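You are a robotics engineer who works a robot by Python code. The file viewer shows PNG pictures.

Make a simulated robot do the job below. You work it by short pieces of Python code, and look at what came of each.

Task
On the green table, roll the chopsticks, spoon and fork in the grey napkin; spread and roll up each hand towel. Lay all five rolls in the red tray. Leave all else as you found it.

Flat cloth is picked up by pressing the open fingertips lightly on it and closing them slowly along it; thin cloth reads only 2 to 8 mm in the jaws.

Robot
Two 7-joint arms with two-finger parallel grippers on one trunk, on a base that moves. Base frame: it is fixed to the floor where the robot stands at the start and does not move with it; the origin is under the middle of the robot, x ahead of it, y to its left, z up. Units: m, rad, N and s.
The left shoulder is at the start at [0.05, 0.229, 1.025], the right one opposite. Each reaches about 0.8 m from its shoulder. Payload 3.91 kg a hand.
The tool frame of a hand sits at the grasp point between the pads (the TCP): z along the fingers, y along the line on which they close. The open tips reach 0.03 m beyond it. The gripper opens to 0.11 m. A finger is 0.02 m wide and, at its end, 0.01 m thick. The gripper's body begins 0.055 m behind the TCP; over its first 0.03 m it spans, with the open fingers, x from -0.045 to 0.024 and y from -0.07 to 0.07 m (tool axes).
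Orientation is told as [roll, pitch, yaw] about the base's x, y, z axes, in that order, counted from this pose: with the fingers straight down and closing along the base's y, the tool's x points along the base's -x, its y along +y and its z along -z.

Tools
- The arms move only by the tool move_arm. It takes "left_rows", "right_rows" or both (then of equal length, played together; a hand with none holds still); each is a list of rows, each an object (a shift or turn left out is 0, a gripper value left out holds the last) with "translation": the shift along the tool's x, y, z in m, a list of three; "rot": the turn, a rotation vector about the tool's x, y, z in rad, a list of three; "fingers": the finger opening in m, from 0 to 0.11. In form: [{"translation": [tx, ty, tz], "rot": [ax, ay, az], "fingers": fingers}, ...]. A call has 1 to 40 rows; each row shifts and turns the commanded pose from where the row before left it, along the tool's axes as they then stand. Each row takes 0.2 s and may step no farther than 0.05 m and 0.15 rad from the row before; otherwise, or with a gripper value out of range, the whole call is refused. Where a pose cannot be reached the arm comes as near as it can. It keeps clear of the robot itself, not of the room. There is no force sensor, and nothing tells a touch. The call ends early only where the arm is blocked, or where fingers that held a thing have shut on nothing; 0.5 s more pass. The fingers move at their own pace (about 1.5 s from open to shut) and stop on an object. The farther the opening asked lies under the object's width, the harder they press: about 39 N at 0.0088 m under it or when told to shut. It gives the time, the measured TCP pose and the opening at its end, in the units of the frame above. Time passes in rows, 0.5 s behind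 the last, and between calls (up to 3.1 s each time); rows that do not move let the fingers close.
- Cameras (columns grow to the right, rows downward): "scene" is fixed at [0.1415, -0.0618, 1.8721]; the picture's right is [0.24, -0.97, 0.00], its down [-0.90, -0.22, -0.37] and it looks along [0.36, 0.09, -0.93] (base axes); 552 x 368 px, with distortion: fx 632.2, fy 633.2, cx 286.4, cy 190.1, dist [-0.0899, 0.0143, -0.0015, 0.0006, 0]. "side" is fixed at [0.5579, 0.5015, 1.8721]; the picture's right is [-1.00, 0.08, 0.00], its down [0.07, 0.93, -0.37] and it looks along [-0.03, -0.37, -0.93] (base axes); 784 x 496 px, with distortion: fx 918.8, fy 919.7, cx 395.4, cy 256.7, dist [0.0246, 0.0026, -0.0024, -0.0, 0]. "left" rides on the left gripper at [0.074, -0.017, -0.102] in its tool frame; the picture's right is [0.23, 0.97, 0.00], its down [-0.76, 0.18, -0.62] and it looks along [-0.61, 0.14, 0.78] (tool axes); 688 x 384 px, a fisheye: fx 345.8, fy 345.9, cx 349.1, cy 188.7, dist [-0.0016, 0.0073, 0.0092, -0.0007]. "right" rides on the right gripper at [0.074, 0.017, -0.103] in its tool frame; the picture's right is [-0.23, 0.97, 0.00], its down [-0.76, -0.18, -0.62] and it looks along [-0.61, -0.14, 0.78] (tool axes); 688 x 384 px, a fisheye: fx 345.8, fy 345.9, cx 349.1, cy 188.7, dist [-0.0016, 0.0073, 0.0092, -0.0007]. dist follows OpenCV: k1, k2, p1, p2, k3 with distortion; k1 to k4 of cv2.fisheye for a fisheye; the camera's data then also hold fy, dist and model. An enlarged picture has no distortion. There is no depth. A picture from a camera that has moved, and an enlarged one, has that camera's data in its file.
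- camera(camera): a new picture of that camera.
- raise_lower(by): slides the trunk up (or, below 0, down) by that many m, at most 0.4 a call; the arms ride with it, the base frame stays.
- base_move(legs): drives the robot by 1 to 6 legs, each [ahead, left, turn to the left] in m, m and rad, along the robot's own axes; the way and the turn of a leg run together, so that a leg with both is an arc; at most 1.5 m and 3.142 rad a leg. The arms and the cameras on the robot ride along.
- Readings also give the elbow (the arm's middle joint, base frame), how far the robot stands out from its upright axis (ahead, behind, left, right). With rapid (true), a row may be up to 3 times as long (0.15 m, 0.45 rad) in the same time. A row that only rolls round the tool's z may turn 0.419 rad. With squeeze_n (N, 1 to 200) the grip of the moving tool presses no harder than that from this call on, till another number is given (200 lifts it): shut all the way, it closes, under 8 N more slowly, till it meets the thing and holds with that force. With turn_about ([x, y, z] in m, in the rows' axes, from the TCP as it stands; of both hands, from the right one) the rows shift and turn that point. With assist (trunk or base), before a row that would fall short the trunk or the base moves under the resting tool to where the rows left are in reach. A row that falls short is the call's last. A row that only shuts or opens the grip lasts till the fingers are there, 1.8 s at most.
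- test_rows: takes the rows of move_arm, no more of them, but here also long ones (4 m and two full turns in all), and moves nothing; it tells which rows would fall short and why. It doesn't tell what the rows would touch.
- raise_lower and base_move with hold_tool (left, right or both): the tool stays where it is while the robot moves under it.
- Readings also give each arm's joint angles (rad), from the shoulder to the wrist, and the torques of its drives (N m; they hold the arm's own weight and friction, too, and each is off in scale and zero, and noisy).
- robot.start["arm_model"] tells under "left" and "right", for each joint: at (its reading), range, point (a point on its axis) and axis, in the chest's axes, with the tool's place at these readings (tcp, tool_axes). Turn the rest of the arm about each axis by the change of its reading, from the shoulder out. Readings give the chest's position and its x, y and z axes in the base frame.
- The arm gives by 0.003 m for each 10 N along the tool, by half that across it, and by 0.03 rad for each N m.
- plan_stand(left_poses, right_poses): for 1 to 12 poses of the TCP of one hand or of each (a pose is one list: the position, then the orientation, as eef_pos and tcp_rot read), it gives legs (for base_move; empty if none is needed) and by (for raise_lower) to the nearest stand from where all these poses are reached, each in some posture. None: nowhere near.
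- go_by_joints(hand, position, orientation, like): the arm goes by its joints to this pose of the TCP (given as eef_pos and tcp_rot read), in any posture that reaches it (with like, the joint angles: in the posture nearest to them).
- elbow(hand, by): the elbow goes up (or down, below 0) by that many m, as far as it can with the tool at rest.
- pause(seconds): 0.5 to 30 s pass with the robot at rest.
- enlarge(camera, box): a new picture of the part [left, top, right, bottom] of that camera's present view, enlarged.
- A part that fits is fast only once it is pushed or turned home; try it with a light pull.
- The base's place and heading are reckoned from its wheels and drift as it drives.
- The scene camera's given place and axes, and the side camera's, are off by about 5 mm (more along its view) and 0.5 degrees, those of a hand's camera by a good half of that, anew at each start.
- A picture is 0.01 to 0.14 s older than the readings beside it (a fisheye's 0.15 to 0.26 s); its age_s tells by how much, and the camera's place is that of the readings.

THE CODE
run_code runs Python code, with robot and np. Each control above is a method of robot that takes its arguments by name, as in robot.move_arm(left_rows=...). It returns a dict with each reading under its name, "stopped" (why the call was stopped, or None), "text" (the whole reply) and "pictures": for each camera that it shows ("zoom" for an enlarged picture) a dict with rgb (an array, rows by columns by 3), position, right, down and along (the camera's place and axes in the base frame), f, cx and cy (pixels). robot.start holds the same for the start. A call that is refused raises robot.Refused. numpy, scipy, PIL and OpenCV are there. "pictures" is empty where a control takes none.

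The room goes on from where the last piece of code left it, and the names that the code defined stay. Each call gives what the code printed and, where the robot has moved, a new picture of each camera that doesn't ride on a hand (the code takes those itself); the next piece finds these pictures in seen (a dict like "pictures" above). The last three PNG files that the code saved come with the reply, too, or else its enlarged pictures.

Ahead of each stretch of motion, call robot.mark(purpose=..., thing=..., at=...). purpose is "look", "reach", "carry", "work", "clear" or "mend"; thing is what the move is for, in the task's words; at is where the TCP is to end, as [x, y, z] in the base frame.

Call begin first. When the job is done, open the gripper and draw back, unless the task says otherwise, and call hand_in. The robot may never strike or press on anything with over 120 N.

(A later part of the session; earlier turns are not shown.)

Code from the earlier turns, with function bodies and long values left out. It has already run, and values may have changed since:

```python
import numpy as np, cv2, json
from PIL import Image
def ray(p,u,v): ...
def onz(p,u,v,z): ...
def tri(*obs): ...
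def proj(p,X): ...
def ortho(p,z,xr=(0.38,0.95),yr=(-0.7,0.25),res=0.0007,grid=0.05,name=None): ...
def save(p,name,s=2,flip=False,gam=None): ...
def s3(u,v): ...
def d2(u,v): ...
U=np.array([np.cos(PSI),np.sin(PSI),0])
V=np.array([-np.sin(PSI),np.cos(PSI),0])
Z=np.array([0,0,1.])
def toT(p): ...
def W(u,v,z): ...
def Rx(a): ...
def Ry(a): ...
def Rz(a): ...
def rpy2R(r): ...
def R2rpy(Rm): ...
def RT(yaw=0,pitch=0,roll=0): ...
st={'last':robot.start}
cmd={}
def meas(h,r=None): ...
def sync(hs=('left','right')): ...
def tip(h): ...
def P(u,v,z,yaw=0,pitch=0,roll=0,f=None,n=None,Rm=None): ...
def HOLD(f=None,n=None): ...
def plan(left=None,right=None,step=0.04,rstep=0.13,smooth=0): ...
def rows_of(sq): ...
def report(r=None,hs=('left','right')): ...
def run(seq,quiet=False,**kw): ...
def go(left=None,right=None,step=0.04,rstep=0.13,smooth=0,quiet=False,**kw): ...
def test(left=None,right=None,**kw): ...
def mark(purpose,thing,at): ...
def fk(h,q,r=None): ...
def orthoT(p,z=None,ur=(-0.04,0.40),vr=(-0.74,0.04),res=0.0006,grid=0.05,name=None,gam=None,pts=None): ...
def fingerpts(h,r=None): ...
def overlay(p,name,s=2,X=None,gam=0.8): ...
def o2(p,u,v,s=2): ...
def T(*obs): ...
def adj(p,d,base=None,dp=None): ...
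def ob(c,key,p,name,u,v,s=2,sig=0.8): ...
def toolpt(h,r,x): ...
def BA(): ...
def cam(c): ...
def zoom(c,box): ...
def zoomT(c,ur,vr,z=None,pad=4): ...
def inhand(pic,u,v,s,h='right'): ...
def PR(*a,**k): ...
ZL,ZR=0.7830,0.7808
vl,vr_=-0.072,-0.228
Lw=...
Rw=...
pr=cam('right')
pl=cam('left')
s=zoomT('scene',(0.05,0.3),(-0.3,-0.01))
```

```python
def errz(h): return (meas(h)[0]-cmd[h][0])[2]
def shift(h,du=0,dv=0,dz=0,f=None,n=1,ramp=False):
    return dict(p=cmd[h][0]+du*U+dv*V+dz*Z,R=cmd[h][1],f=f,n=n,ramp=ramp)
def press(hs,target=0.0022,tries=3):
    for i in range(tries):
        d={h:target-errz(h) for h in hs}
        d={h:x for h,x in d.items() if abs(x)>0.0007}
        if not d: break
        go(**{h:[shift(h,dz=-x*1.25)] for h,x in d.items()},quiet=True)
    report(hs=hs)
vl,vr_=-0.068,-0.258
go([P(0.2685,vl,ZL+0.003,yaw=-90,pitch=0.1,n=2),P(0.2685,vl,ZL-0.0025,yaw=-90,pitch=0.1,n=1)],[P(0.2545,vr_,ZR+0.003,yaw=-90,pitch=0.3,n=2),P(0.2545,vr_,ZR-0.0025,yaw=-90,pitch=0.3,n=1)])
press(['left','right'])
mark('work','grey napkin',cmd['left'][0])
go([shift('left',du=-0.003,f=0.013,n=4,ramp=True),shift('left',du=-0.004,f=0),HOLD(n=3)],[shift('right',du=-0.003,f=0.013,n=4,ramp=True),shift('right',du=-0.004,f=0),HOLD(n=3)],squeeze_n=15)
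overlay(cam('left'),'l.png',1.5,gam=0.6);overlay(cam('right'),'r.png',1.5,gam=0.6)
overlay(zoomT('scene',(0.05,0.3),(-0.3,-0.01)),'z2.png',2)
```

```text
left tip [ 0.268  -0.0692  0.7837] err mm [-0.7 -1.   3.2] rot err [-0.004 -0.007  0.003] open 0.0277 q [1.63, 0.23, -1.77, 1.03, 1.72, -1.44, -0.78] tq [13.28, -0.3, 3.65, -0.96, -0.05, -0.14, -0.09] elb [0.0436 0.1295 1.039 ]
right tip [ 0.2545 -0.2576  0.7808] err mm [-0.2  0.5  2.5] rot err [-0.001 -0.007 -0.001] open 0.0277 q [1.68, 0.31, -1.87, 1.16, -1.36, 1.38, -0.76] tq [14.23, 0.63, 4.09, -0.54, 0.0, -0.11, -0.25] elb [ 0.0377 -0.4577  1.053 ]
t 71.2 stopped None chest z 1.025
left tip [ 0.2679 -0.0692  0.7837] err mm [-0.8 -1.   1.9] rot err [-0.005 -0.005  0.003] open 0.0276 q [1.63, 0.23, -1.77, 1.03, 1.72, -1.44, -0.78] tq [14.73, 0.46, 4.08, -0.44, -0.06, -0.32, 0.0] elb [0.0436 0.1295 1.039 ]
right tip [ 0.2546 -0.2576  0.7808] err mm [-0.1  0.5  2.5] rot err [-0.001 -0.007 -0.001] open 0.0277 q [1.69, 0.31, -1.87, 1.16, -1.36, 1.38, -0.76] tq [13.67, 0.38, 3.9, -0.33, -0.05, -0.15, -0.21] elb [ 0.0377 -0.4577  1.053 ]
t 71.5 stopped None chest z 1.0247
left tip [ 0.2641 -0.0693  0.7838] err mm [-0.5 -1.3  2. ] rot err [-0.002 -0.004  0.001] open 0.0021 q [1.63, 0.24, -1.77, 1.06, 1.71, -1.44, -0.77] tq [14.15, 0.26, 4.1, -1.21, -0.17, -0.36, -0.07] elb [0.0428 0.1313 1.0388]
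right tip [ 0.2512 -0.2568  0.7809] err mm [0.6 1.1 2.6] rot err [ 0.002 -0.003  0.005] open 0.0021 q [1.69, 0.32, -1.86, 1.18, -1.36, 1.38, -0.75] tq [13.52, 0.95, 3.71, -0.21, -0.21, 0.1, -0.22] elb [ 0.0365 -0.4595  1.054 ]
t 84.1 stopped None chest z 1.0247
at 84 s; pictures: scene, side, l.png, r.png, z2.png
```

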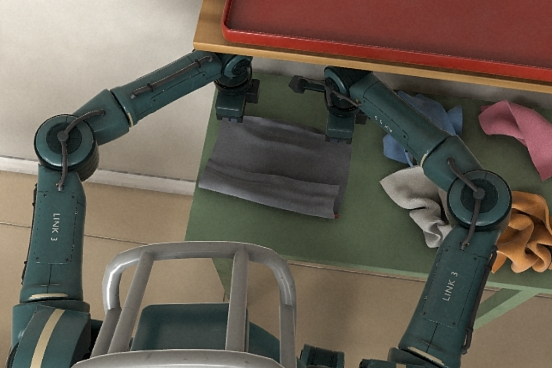

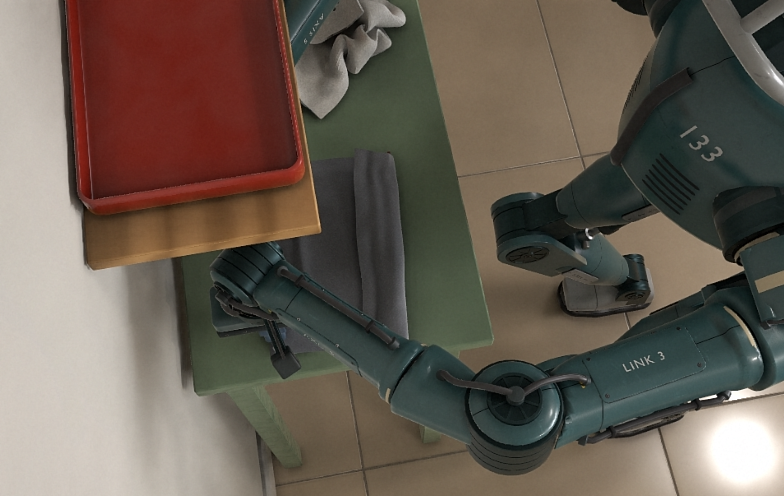

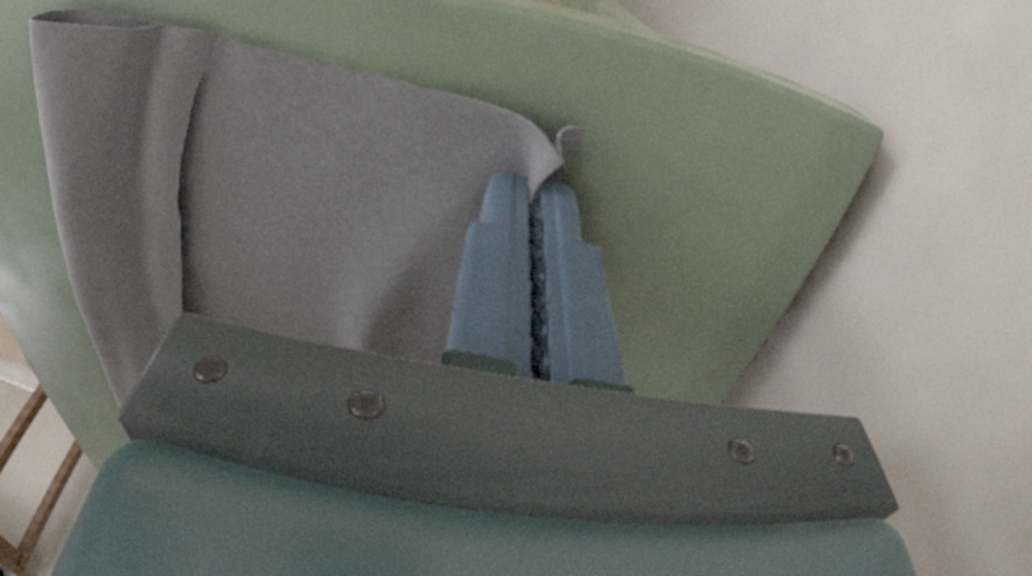

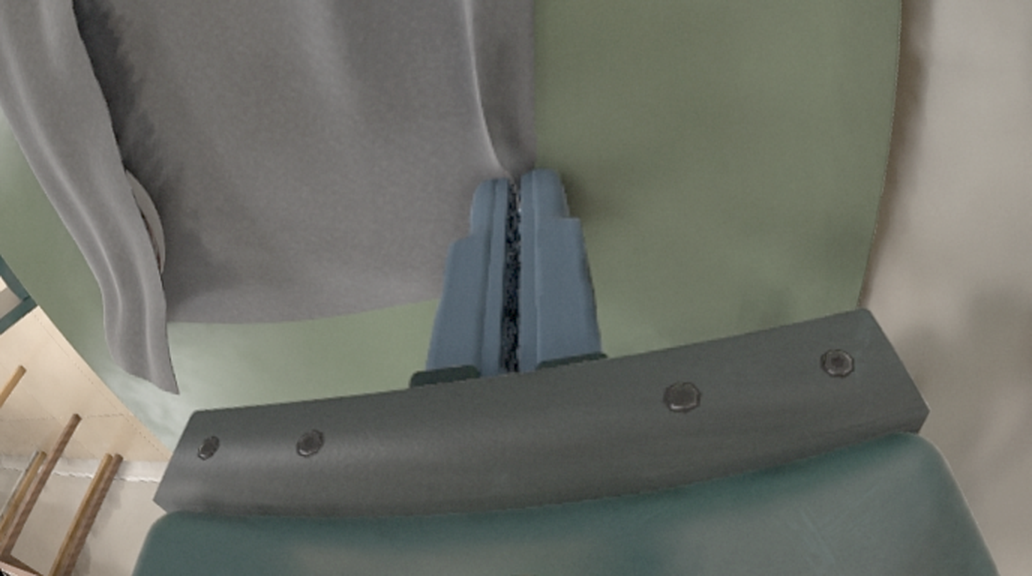

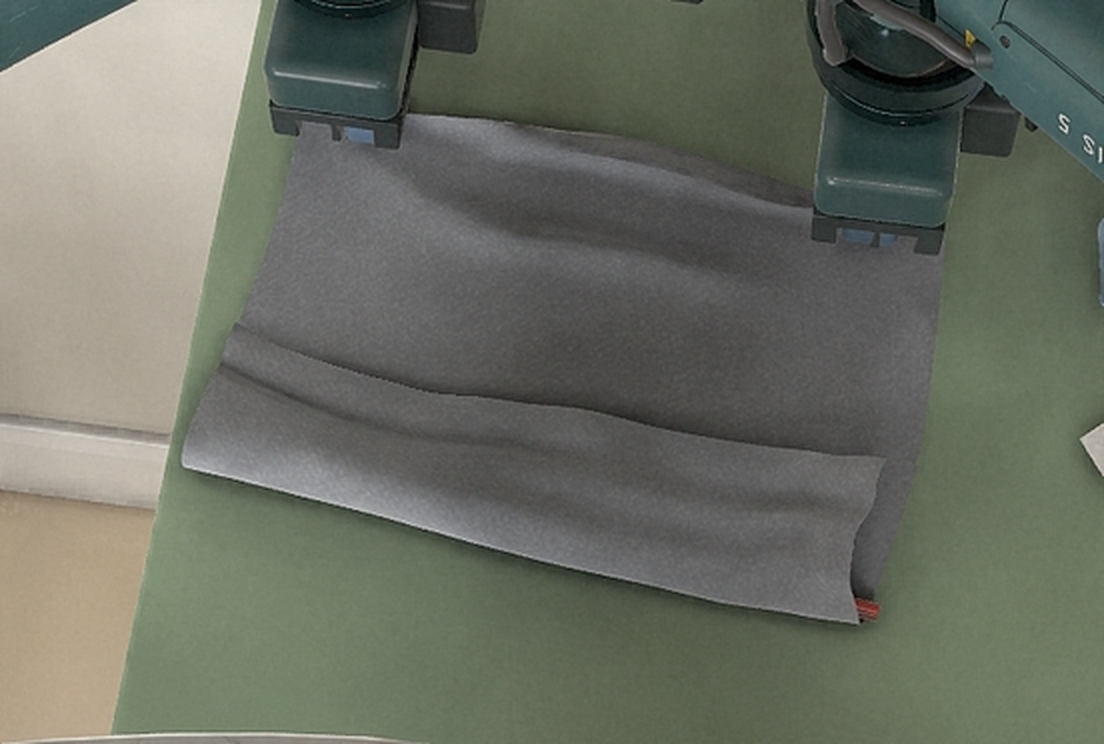

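```python
Lw=[P(0.255,vl,ZL+0.025,yaw=-90,pitch=-3,n=2),P(0.205,vl+0.002,ZL+0.053,yaw=-90,pitch=-12,n=3),P(0.145,vl+0.004,ZL+0.064,yaw=-90,pitch=-22,n=3),P(0.095,vl+0.006,ZL+0.046,yaw=-90,pitch=-31,n=3),P(0.078,vl+0.006,ZL+0.022,yaw=-90,pitch=-35,n=2)]
Rw=[P(0.242,vr_+0.003,ZR+0.025,yaw=-90,pitch=-3,n=2),P(0.19,vr_+0.006,ZR+0.055,yaw=-90,pitch=-12,n=3),P(0.13,vr_+0.008,ZR+0.07,yaw=-90,pitch=-22,n=3),P(0.084,vr_+0.010,ZR+0.052,yaw=-90,pitch=-31,n=3),P(0.068,vr_+0.010,ZR+0.028,yaw=-90,pitch=-35,n=2)]
test(Lw,Rw)
mark('work','grey napkin',Lw[-1])
go(Lw,Rw,smooth=1)
overlay(cam('left'),'l.png',1.5,gam=0.6);overlay(cam('right'),'r.png',1.5,gam=0.6)
overlay(zoomT('scene',(0.02,0.22),(-0.3,-0.01)),'z2.png',2)
```

```text
13 rows: every row is in reach
left tip [ 0.0769 -0.0625  0.8045] err mm [-1.1 -0.5 -0.5] rot err [-0.002 -0.     0.003] open 0.0021 q [1.81, 0.52, -1.96, 2.4, 0.92, -1.45, 0.42] tq [10.68, -0.22, 4.88, -0.07, -0.59, -0.4, 0.0] elb [0.0094 0.2151 1.084 ]
right tip [ 0.068  -0.2474  0.8088] err mm [-0.   0.6  0. ] rot err [ 0.003  0.    -0.   ] open 0.0021 q [1.88, 0.52, -2.01, 2.44, -2.2, 1.41, 0.47] tq [9.7, 0.5, 4.74, 0.18, -0.66, 0.38, -0.19] elb [ 0.0049 -0.519   1.104 ]
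t 87.2 stopped None chest z 1.0255
at 87 s; pictures: scene, side, l.png, r.png, z2.png
```

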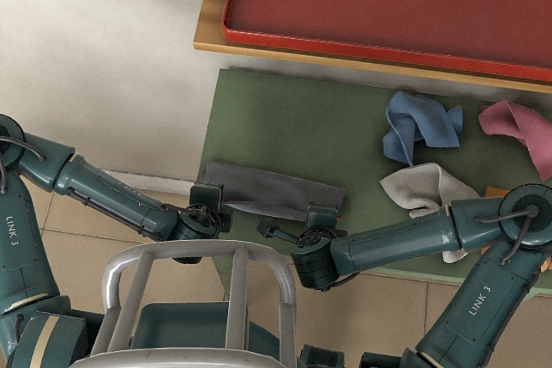

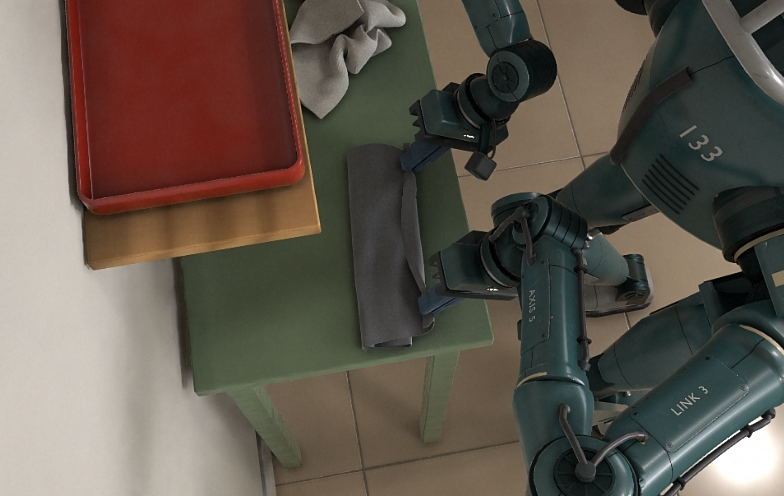

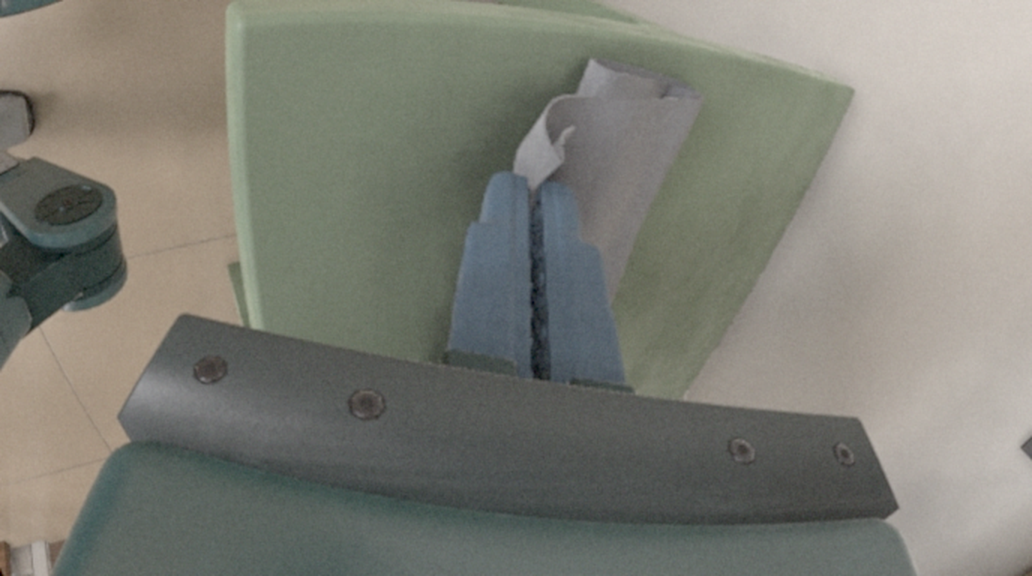

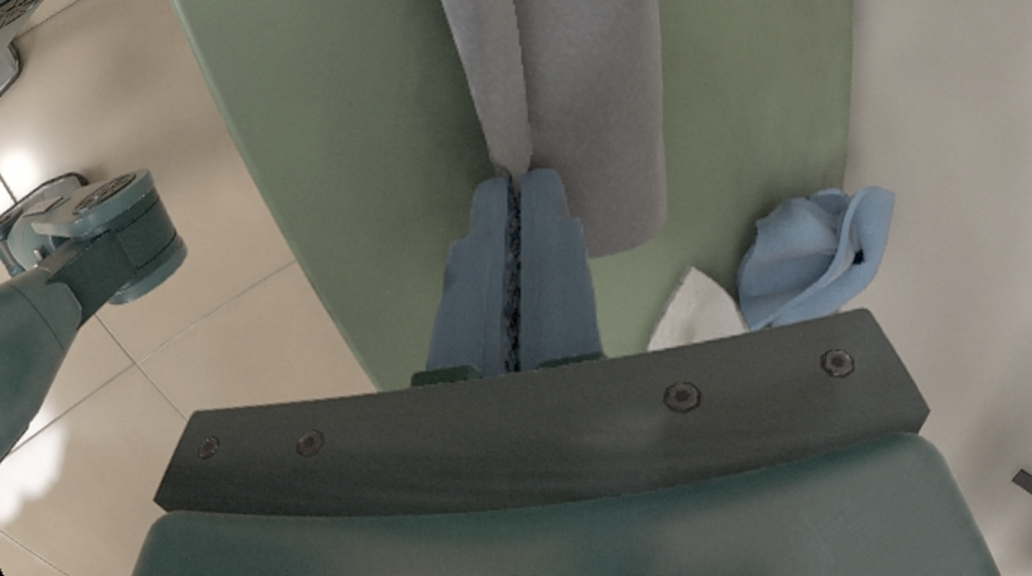

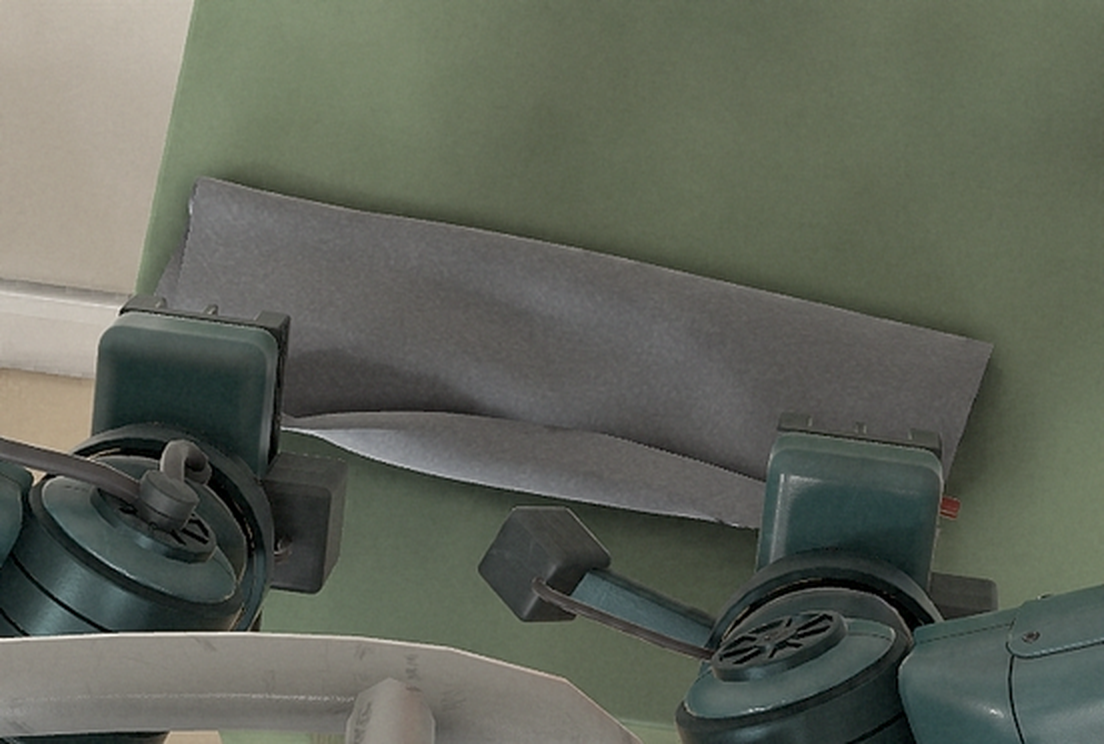

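```python
go([P(0.061,vl+0.006,ZL+0.012,yaw=-90,pitch=-27,n=3)],[P(0.052,vr_+0.010,ZR+0.014,yaw=-90,pitch=-27,n=3)])
overlay(zoomT('side',(0.04,0.18),(-0.29,-0.01)),'z1.png',1.5,gam=0.6)
overlay(zoom('left',[300,10,520,140]),'l.png',1.5,gam=0.6)
overlay(zoomT('scene',(0.02,0.22),(-0.3,-0.01)),'z2.png',2)
```

```text
left tip [ 0.0606 -0.0625  0.795 ] err mm [-0.3 -0.4  0.1] rot err [-0.002  0.002  0.003] open 0.0021 q [1.82, 0.54, -1.94, 2.38, 1.08, -1.38, 0.35] tq [10.57, 0.16, 5.4, -0.53, -0.33, -0.13, -0.08] elb [0.0068 0.2193 1.0871]
right tip [ 0.0526 -0.2474  0.7945] err mm [ 0.4  0.6 -0.3] rot err [ 0.003 -0.006 -0.002] open 0.0021 q [1.88, 0.53, -2.0, 2.41, -2.06, 1.35, 0.4] tq [9.74, 0.23, 4.66, 0.55, -0.53, 0.23, -0.17] elb [ 0.0044 -0.5219  1.1019]
t 88.2 stopped None chest z 1.0254
at 88 s; pictures: scene, side, z1.png, l.png, z2.png
```

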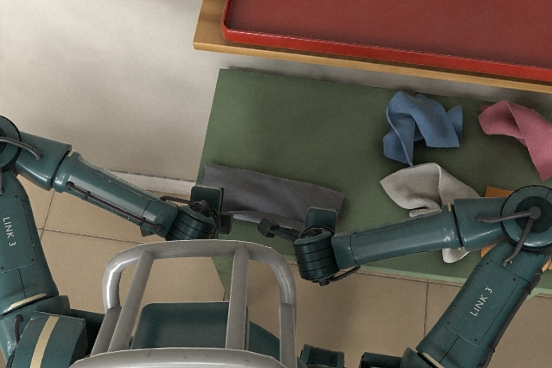

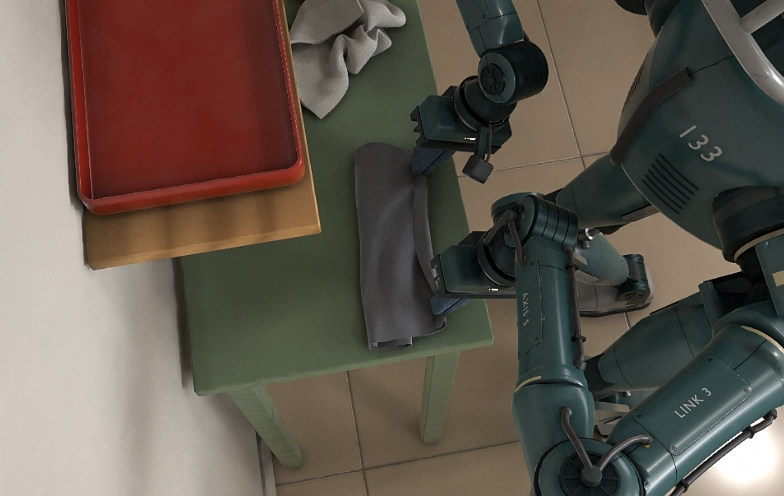

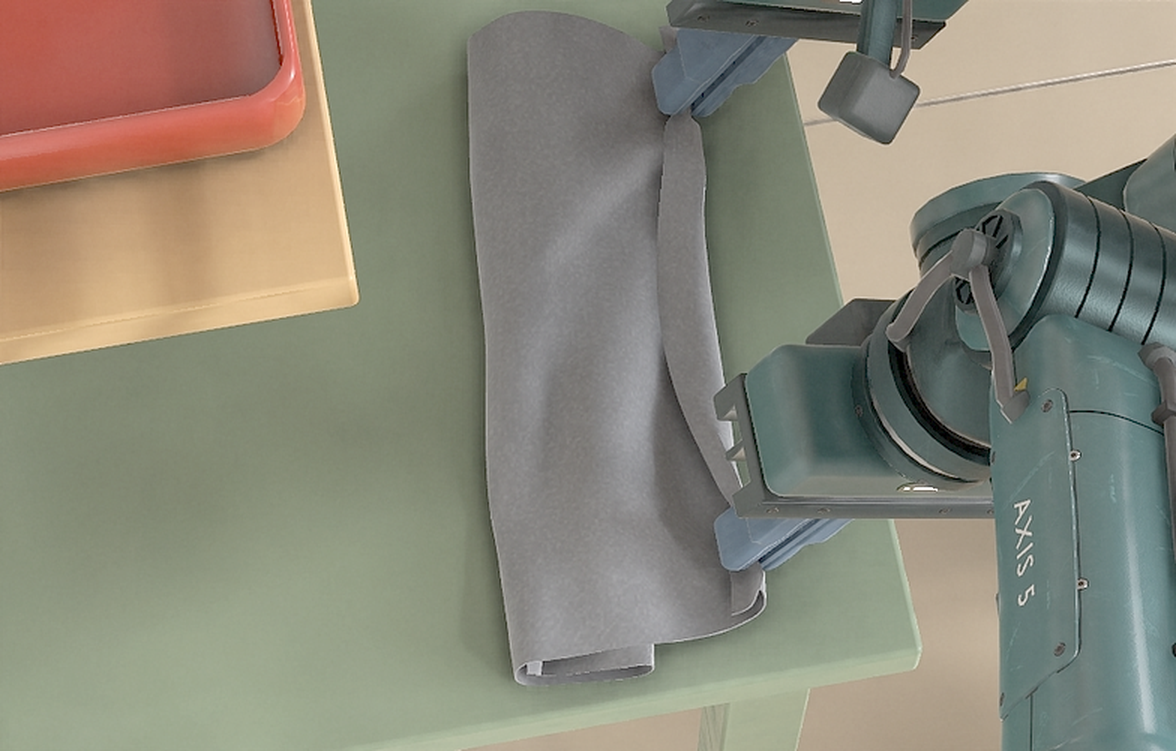

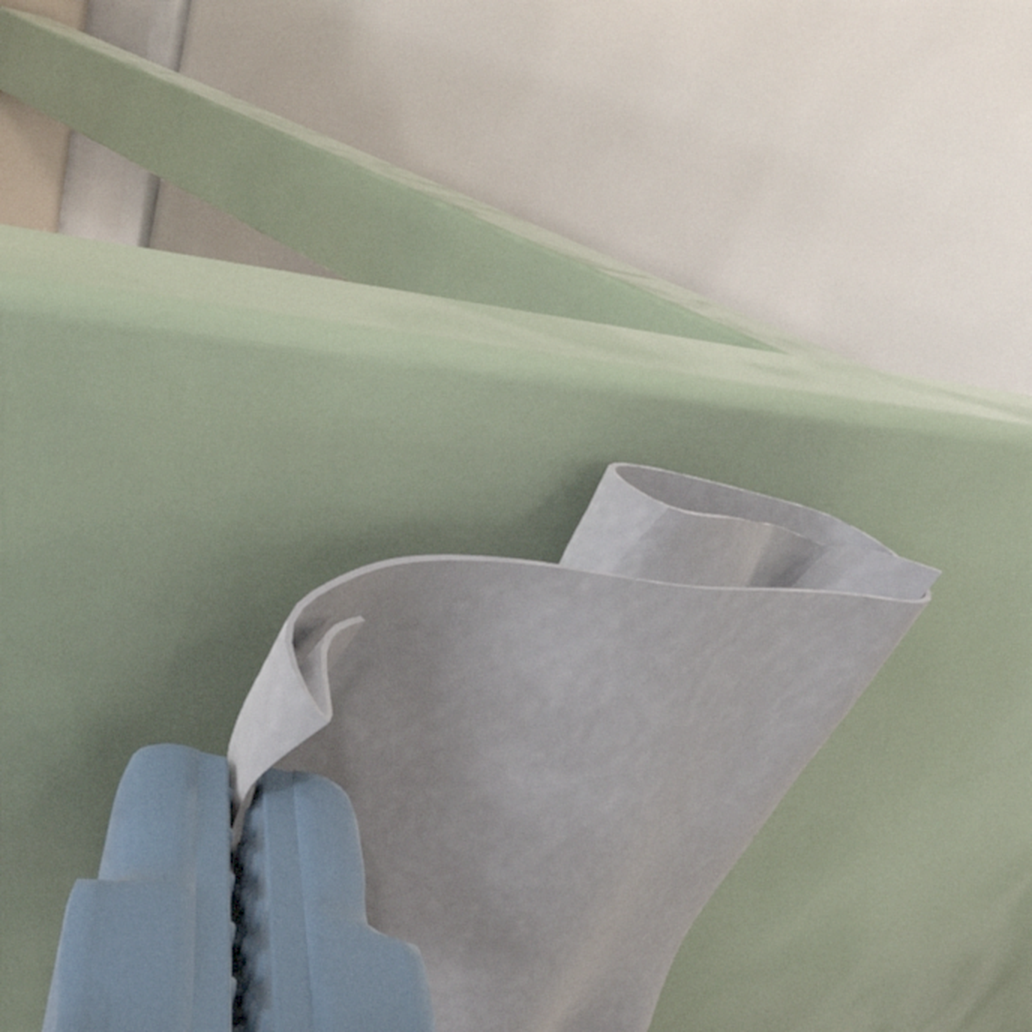

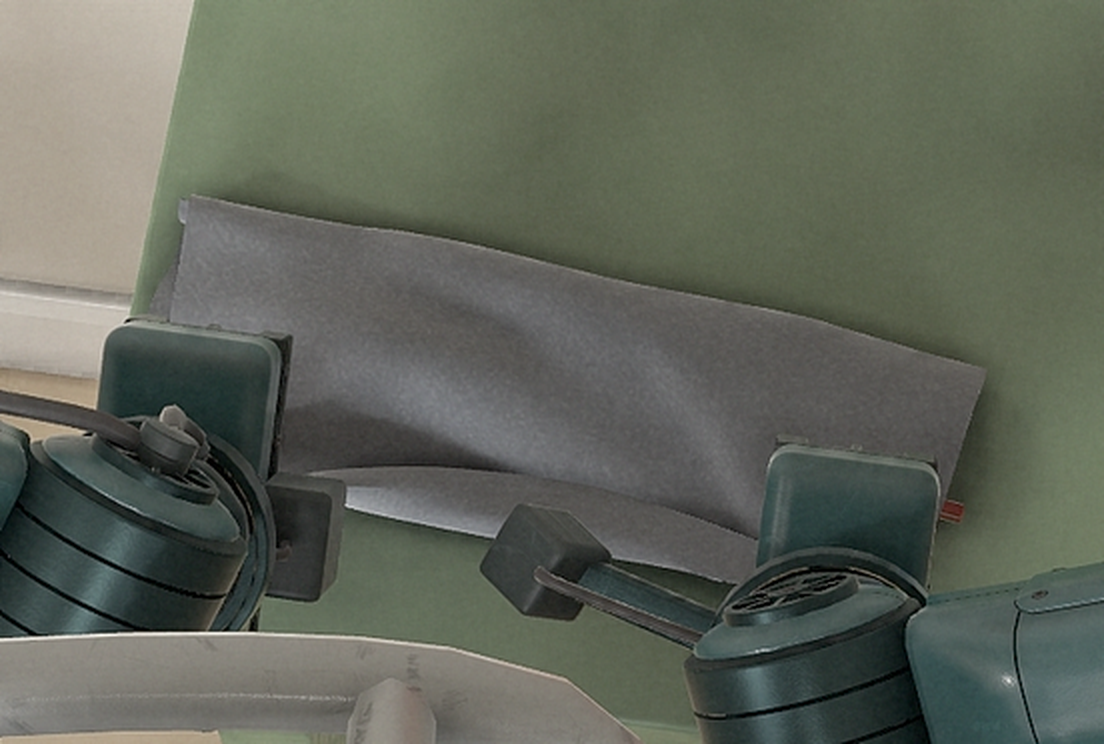

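```python
vl,vr_=-0.062,-0.248
Lw=[P(0.060,vl,ZL+0.010,yaw=-90,pitch=-18,f=0.024,n=2),P(0.060,vl,ZL+0.0055,yaw=-90,pitch=0,n=3),P(0.012,vl,ZL+0.0035,yaw=-90,pitch=3,n=5),P(0.012,vl,ZL+0.035,yaw=-90,pitch=3,f=0.04,n=2)]
Rw=[P(0.051,vr_,ZR+0.012,yaw=-90,pitch=-18,f=0.024,n=2),P(0.050,vr_,ZR+0.006,yaw=-90,pitch=0,n=3),P(0.008,vr_,ZR+0.0035,yaw=-90,pitch=3,n=5),P(0.008,vr_,ZR+0.035,yaw=-90,pitch=3,f=0.04,n=2)]
test(Lw,Rw)
mark('work','grey napkin',Lw[-2])
go(Lw[:2],Rw[:2],quiet=True)
overlay(zoomT('side',(0.02,0.18),(-0.29,-0.01)),'z1.png',1.5,gam=0.6)
overlay(cam('left'),'l.png',1.5,gam=0.6);overlay(cam('right'),'r.png',1.5,gam=0.6)
```

```text
12 rows: every row is in reach
at 90 s; pictures: scene, side, z1.png, l.png, r.png
```

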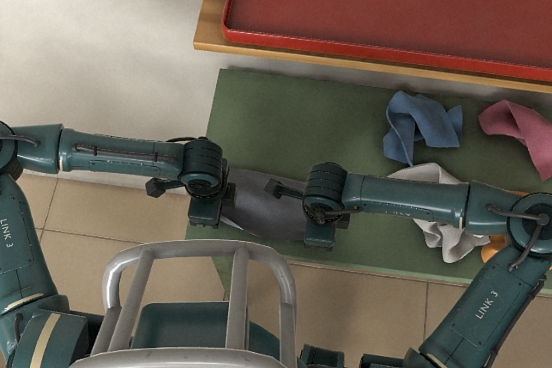

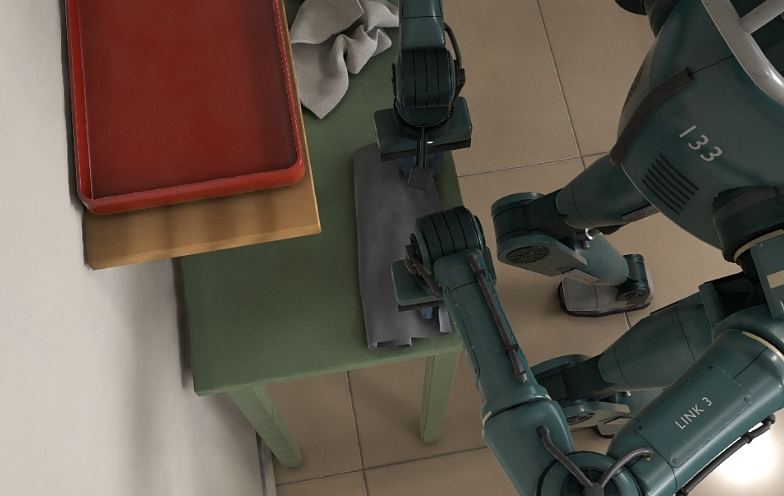

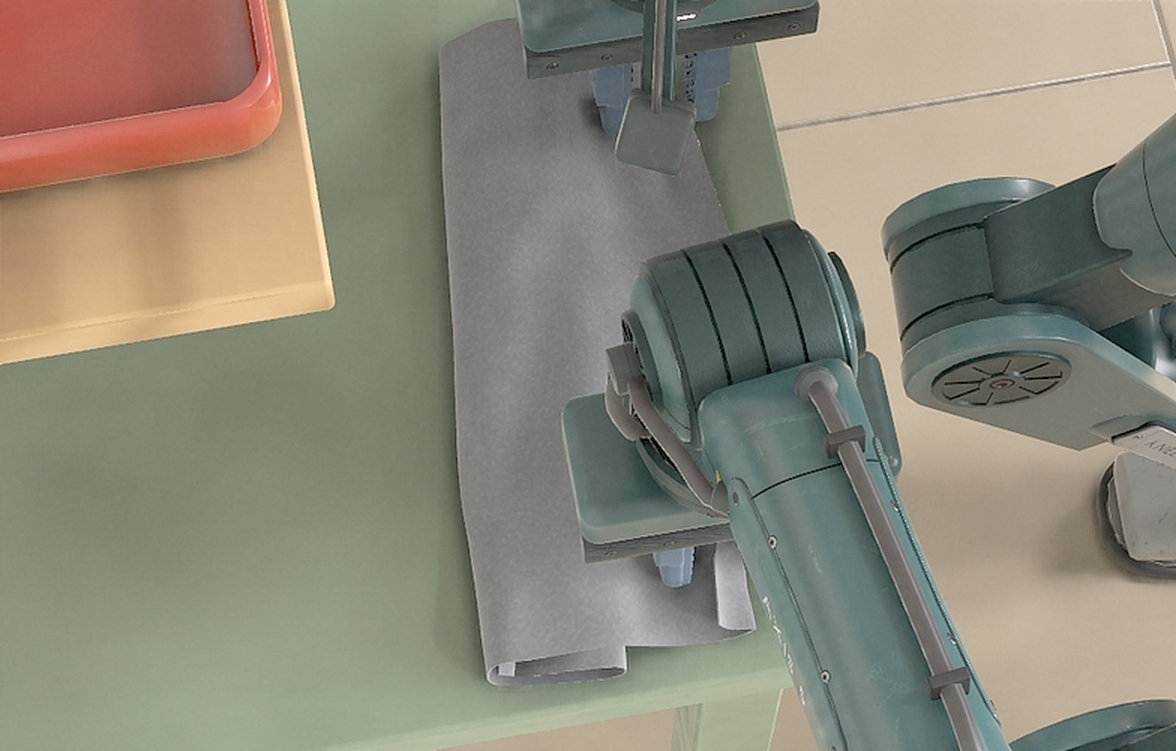

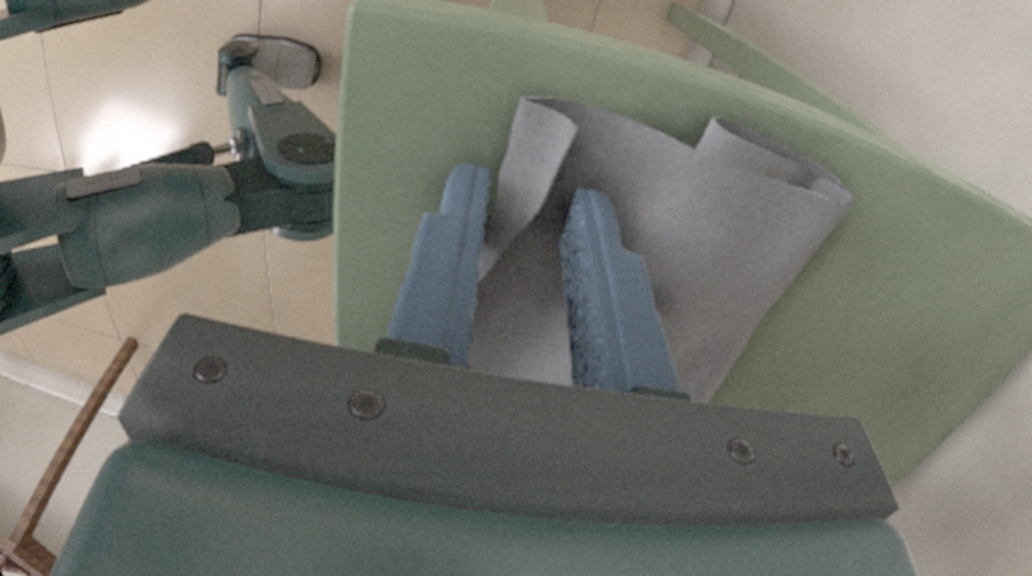

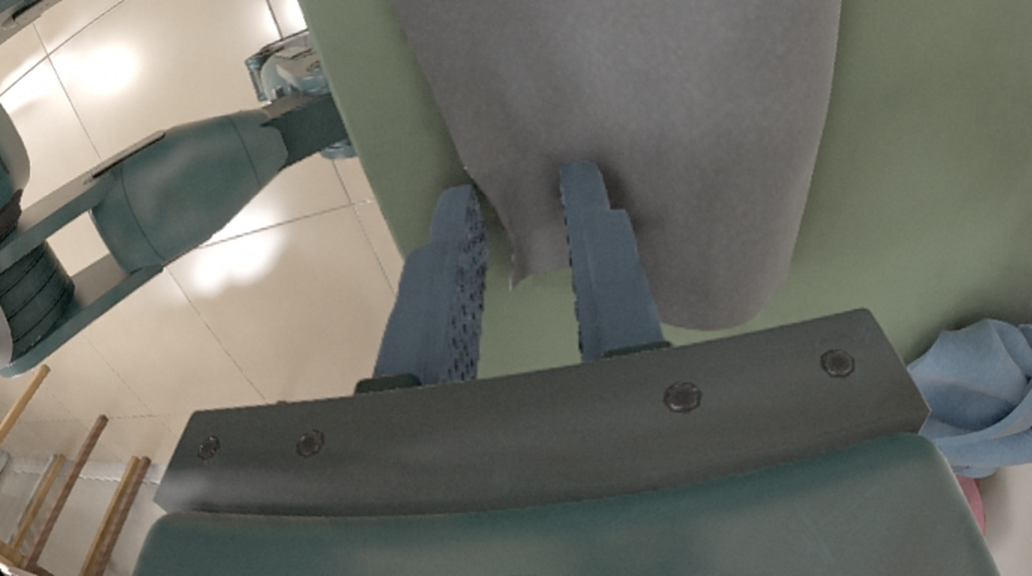

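```python
Lw=[P(0.048,-0.055,ZL+0.004,yaw=-90,pitch=2,n=2),P(0.008,-0.053,ZL+0.0035,yaw=-90,pitch=3,n=4),P(0.012,-0.06,ZL+0.04,yaw=-90,pitch=0,f=0.06,n=2),P(0.06,-0.08,ZL+0.06,yaw=-90,pitch=0,roll=-4,f=0.085,n=2)]
Rw=[P(0.040,-0.254,ZR+0.004,yaw=-90,pitch=2,n=2),P(0.008,-0.254,ZR+0.0035,yaw=-90,pitch=3,n=4),P(0.012,-0.25,ZR+0.04,yaw=-90,pitch=0,f=0.06,n=2),P(0.05,-0.235,ZR+0.065,yaw=-90,pitch=0,roll=4,f=0.085,n=2)]
go(Lw,Rw)
s=zoomT('scene',(0.0,0.2),(-0.3,-0.01));d=zoomT('side',(0.0,0.18),(-0.29,-0.01));overlay(d,'z1.png',1.5,gam=0.6)
pl=cam('left');pr=cam('right')
overlay(pl,'l.png',1.5,gam=0.6);overlay(pr,'r.png',1.5,gam=0.6)
```

```text
left tip [ 0.0593 -0.0805  0.8421] err mm [-0.7 -0.5 -0.9] rot err [-0.002 -0.     0.001] open 0.0846 q [1.84, 0.57, -1.75, 2.04, 1.77, -1.38, -0.14] tq [12.15, 0.16, 5.99, -1.03, -0.14, 0.1, 0.02] elb [-5.000e-04  2.281e-01  1.095e+00]
right tip [ 0.0503 -0.2346  0.8457] err mm [ 0.5  0.4 -0.1] rot err [-0.     0.005  0.003] open 0.0851 q [1.9, 0.6, -1.8, 2.08, -1.33, 1.34, -0.15] tq [11.2, 0.9, 5.52, -0.58, -0.15, -0.19, -0.23] elb [-0.0096 -0.5415  1.1091]
t 92.1 stopped None chest z 1.0258
at 92 s; pictures: scene, side, z1.png, l.png, r.png
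```

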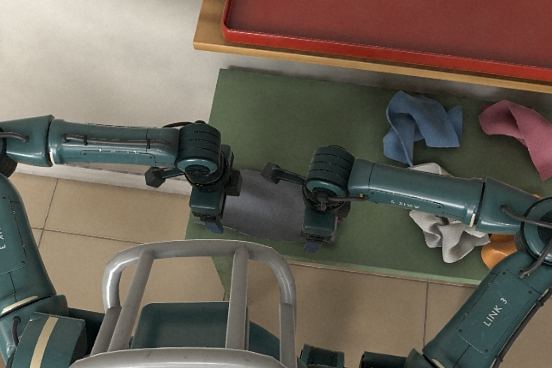

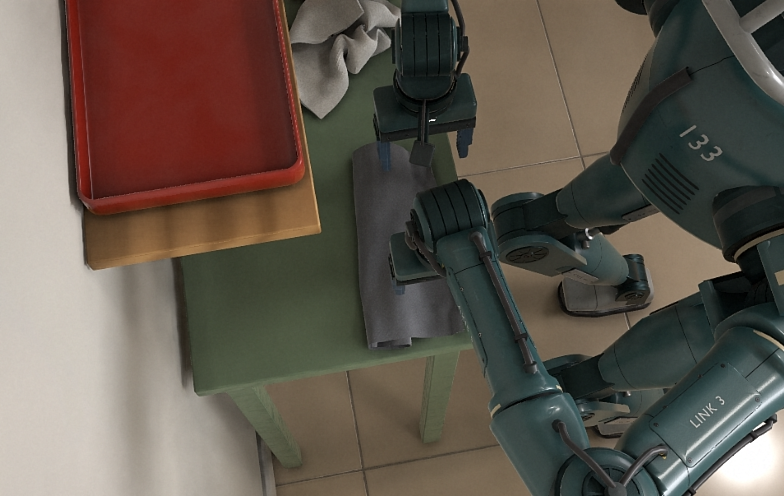

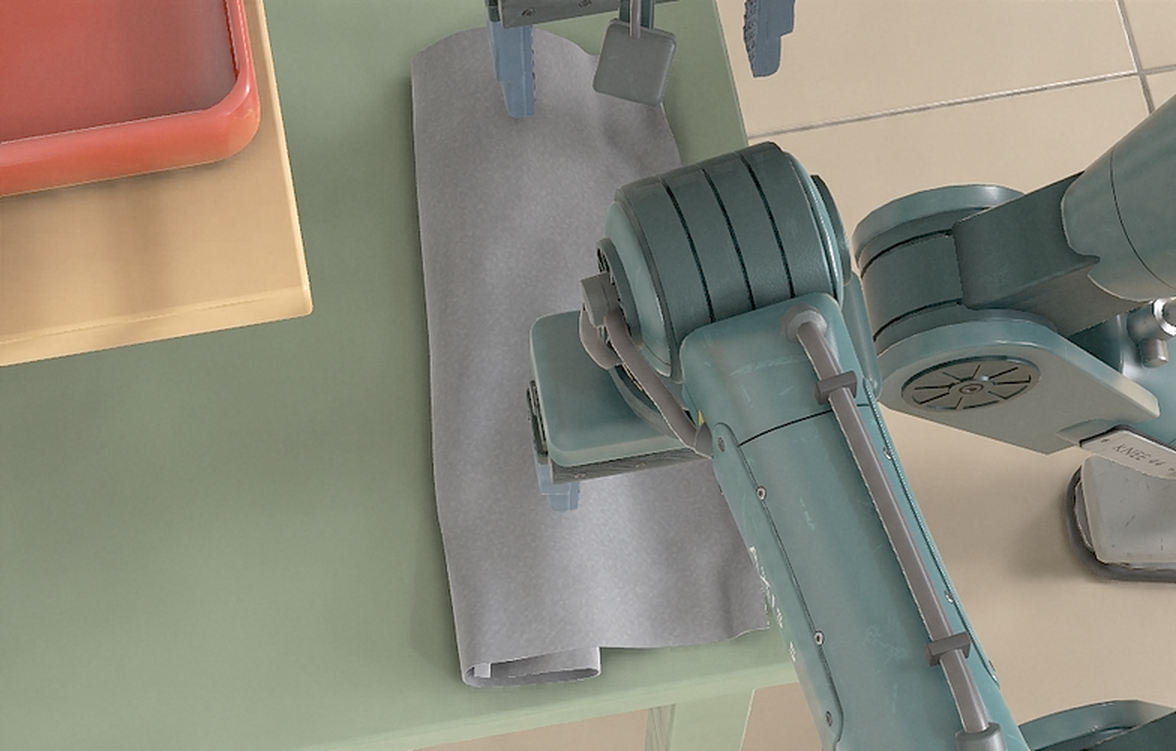

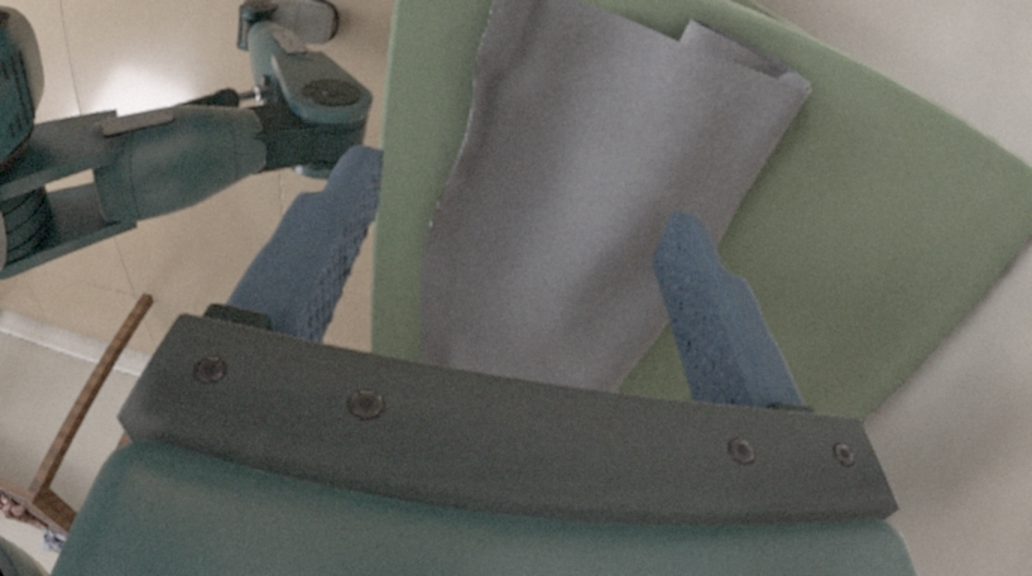

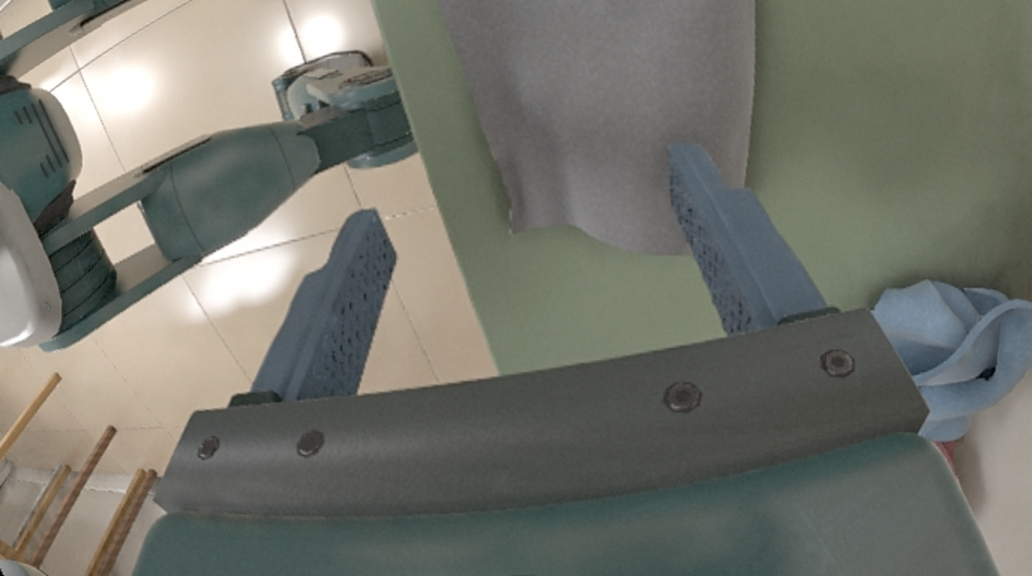

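```python
vl,vr_=-0.098,-0.230
kl=dict(yaw=-94.5,roll=-6);kr=dict(yaw=-94.5,roll=6)
Lw=[P(0.120,vl+0.004,ZL+0.055,f=0.078,n=2,**kl),P(0.1255,vl,ZL+0.02,n=2,**kl),P(0.1255,vl,ZL+0.0035,n=2,**kl)]
Rw=[P(0.110,vr_-0.004,ZR+0.06,f=0.08,n=2,**kr),P(0.115,vr_,ZR+0.02,n=2,**kr),P(0.115,vr_,ZR+0.0035,n=2,**kr)]
test(Lw,Rw)
mark('reach','grey napkin',Lw[-1])
go(Lw,Rw)
overlay(cam('left'),'l.png',1.5,gam=0.6);overlay(cam('right'),'r.png',1.5,gam=0.6)
```

```text
6 rows: every row is in reach
left tip [ 0.1253 -0.0985  0.7863] err mm [-0.2 -0.5 -0.2] rot err [-0.002  0.001  0.002] open 0.0775 q [1.7, 0.48, -1.79, 1.77, 1.69, -1.29, -0.38] tq [14.08, 0.08, 6.31, -0.55, -0.12, 0.09, -0.02] elb [0.0202 0.202  1.057 ]
right tip [ 0.1149 -0.2298  0.7843] err mm [-0.1  0.2 -0. ] rot err [0.001 0.002 0.002] open 0.0796 q [1.76, 0.55, -1.87, 1.85, -1.43, 1.23, -0.24] tq [12.75, 0.8, 5.82, -0.37, -0.08, -0.19, -0.26] elb [ 0.0091 -0.525   1.0721]
t 93.8 stopped None chest z 1.0244
at 94 s; pictures: scene, side, l.png, r.png
```

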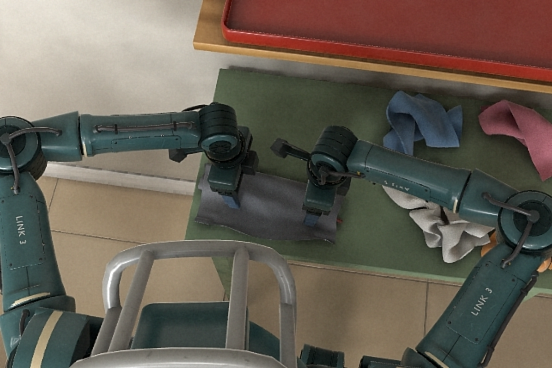

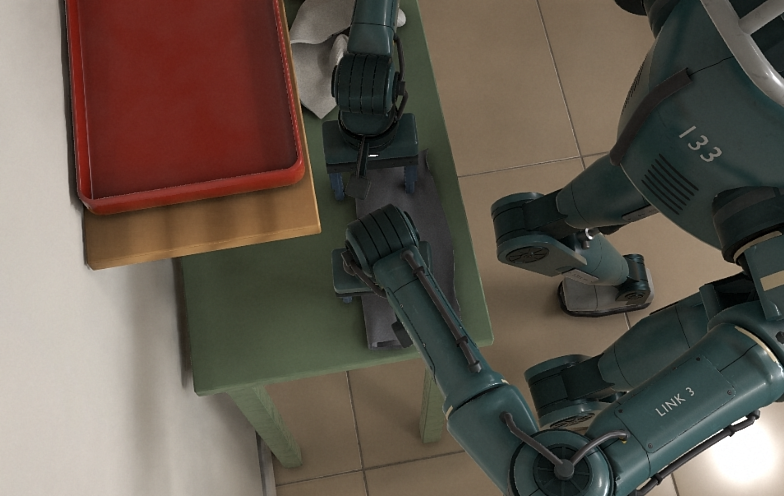

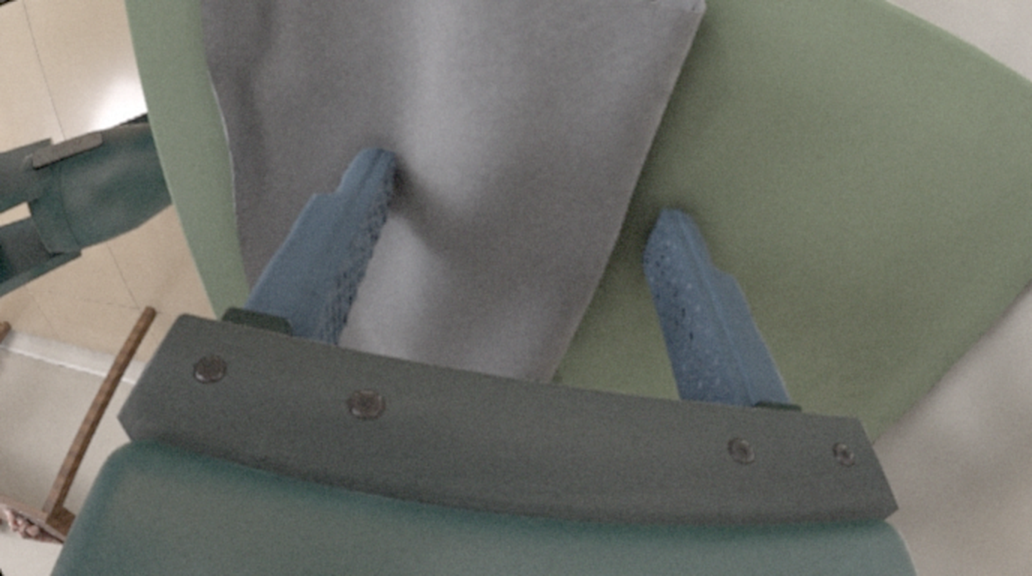

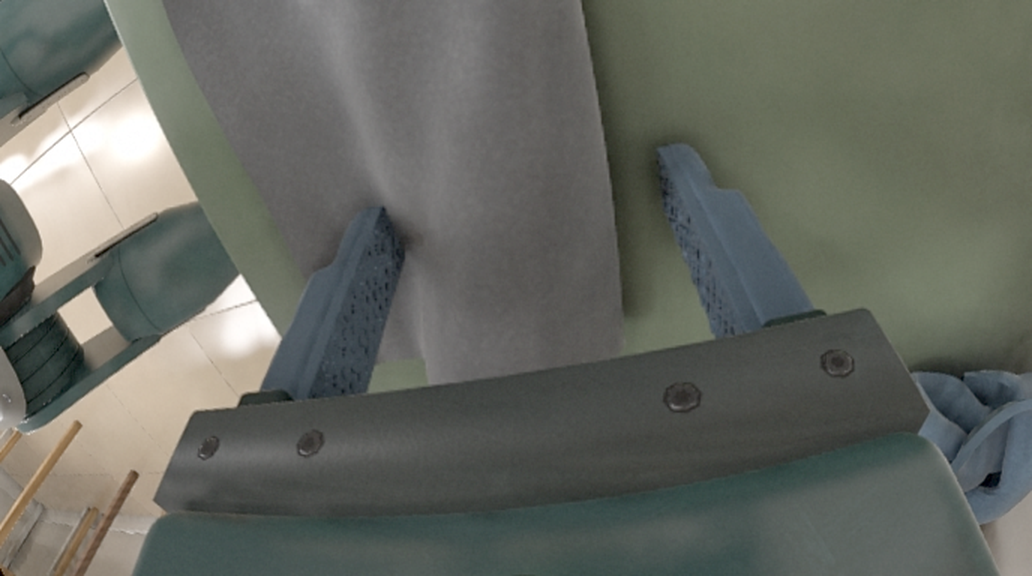

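```python
go([HOLD(f=0.0,n=1),HOLD(n=3)],[HOLD(f=0.0,n=1),HOLD(n=3)],squeeze_n=7)
overlay(cam('left'),'l.png',1.5,gam=0.6);overlay(cam('right'),'r.png',1.5,gam=0.6)
overlay(zoomT('scene',(0.02,0.2),(-0.3,-0.01)),'z2.png',2,gam=0.6)
```

```text
left tip [ 0.1251 -0.0982  0.7865] err mm [-0.4 -0.1 -0. ] rot err [-0.002 -0.002 -0.005] open 0.0188 q [1.7, 0.48, -1.79, 1.78, 1.68, -1.29, -0.39] tq [14.35, 0.29, 6.46, -1.12, -0.16, 0.16, 0.07] elb [0.0192 0.2021 1.0568]
right tip [ 0.1151 -0.23    0.7843] err mm [ 0.1 -0.1 -0. ] rot err [ 0.004  0.001 -0.   ] open 0.0376 q [1.76, 0.55, -1.87, 1.85, -1.43, 1.23, -0.24] tq [13.01, 0.33, 5.77, -0.14, 0.09, -0.13, -0.31] elb [ 0.0082 -0.5261  1.071 ]
t 99.3 stopped None chest z 1.0244
at 99 s; pictures: scene, side, l.png, r.png, z2.png
```

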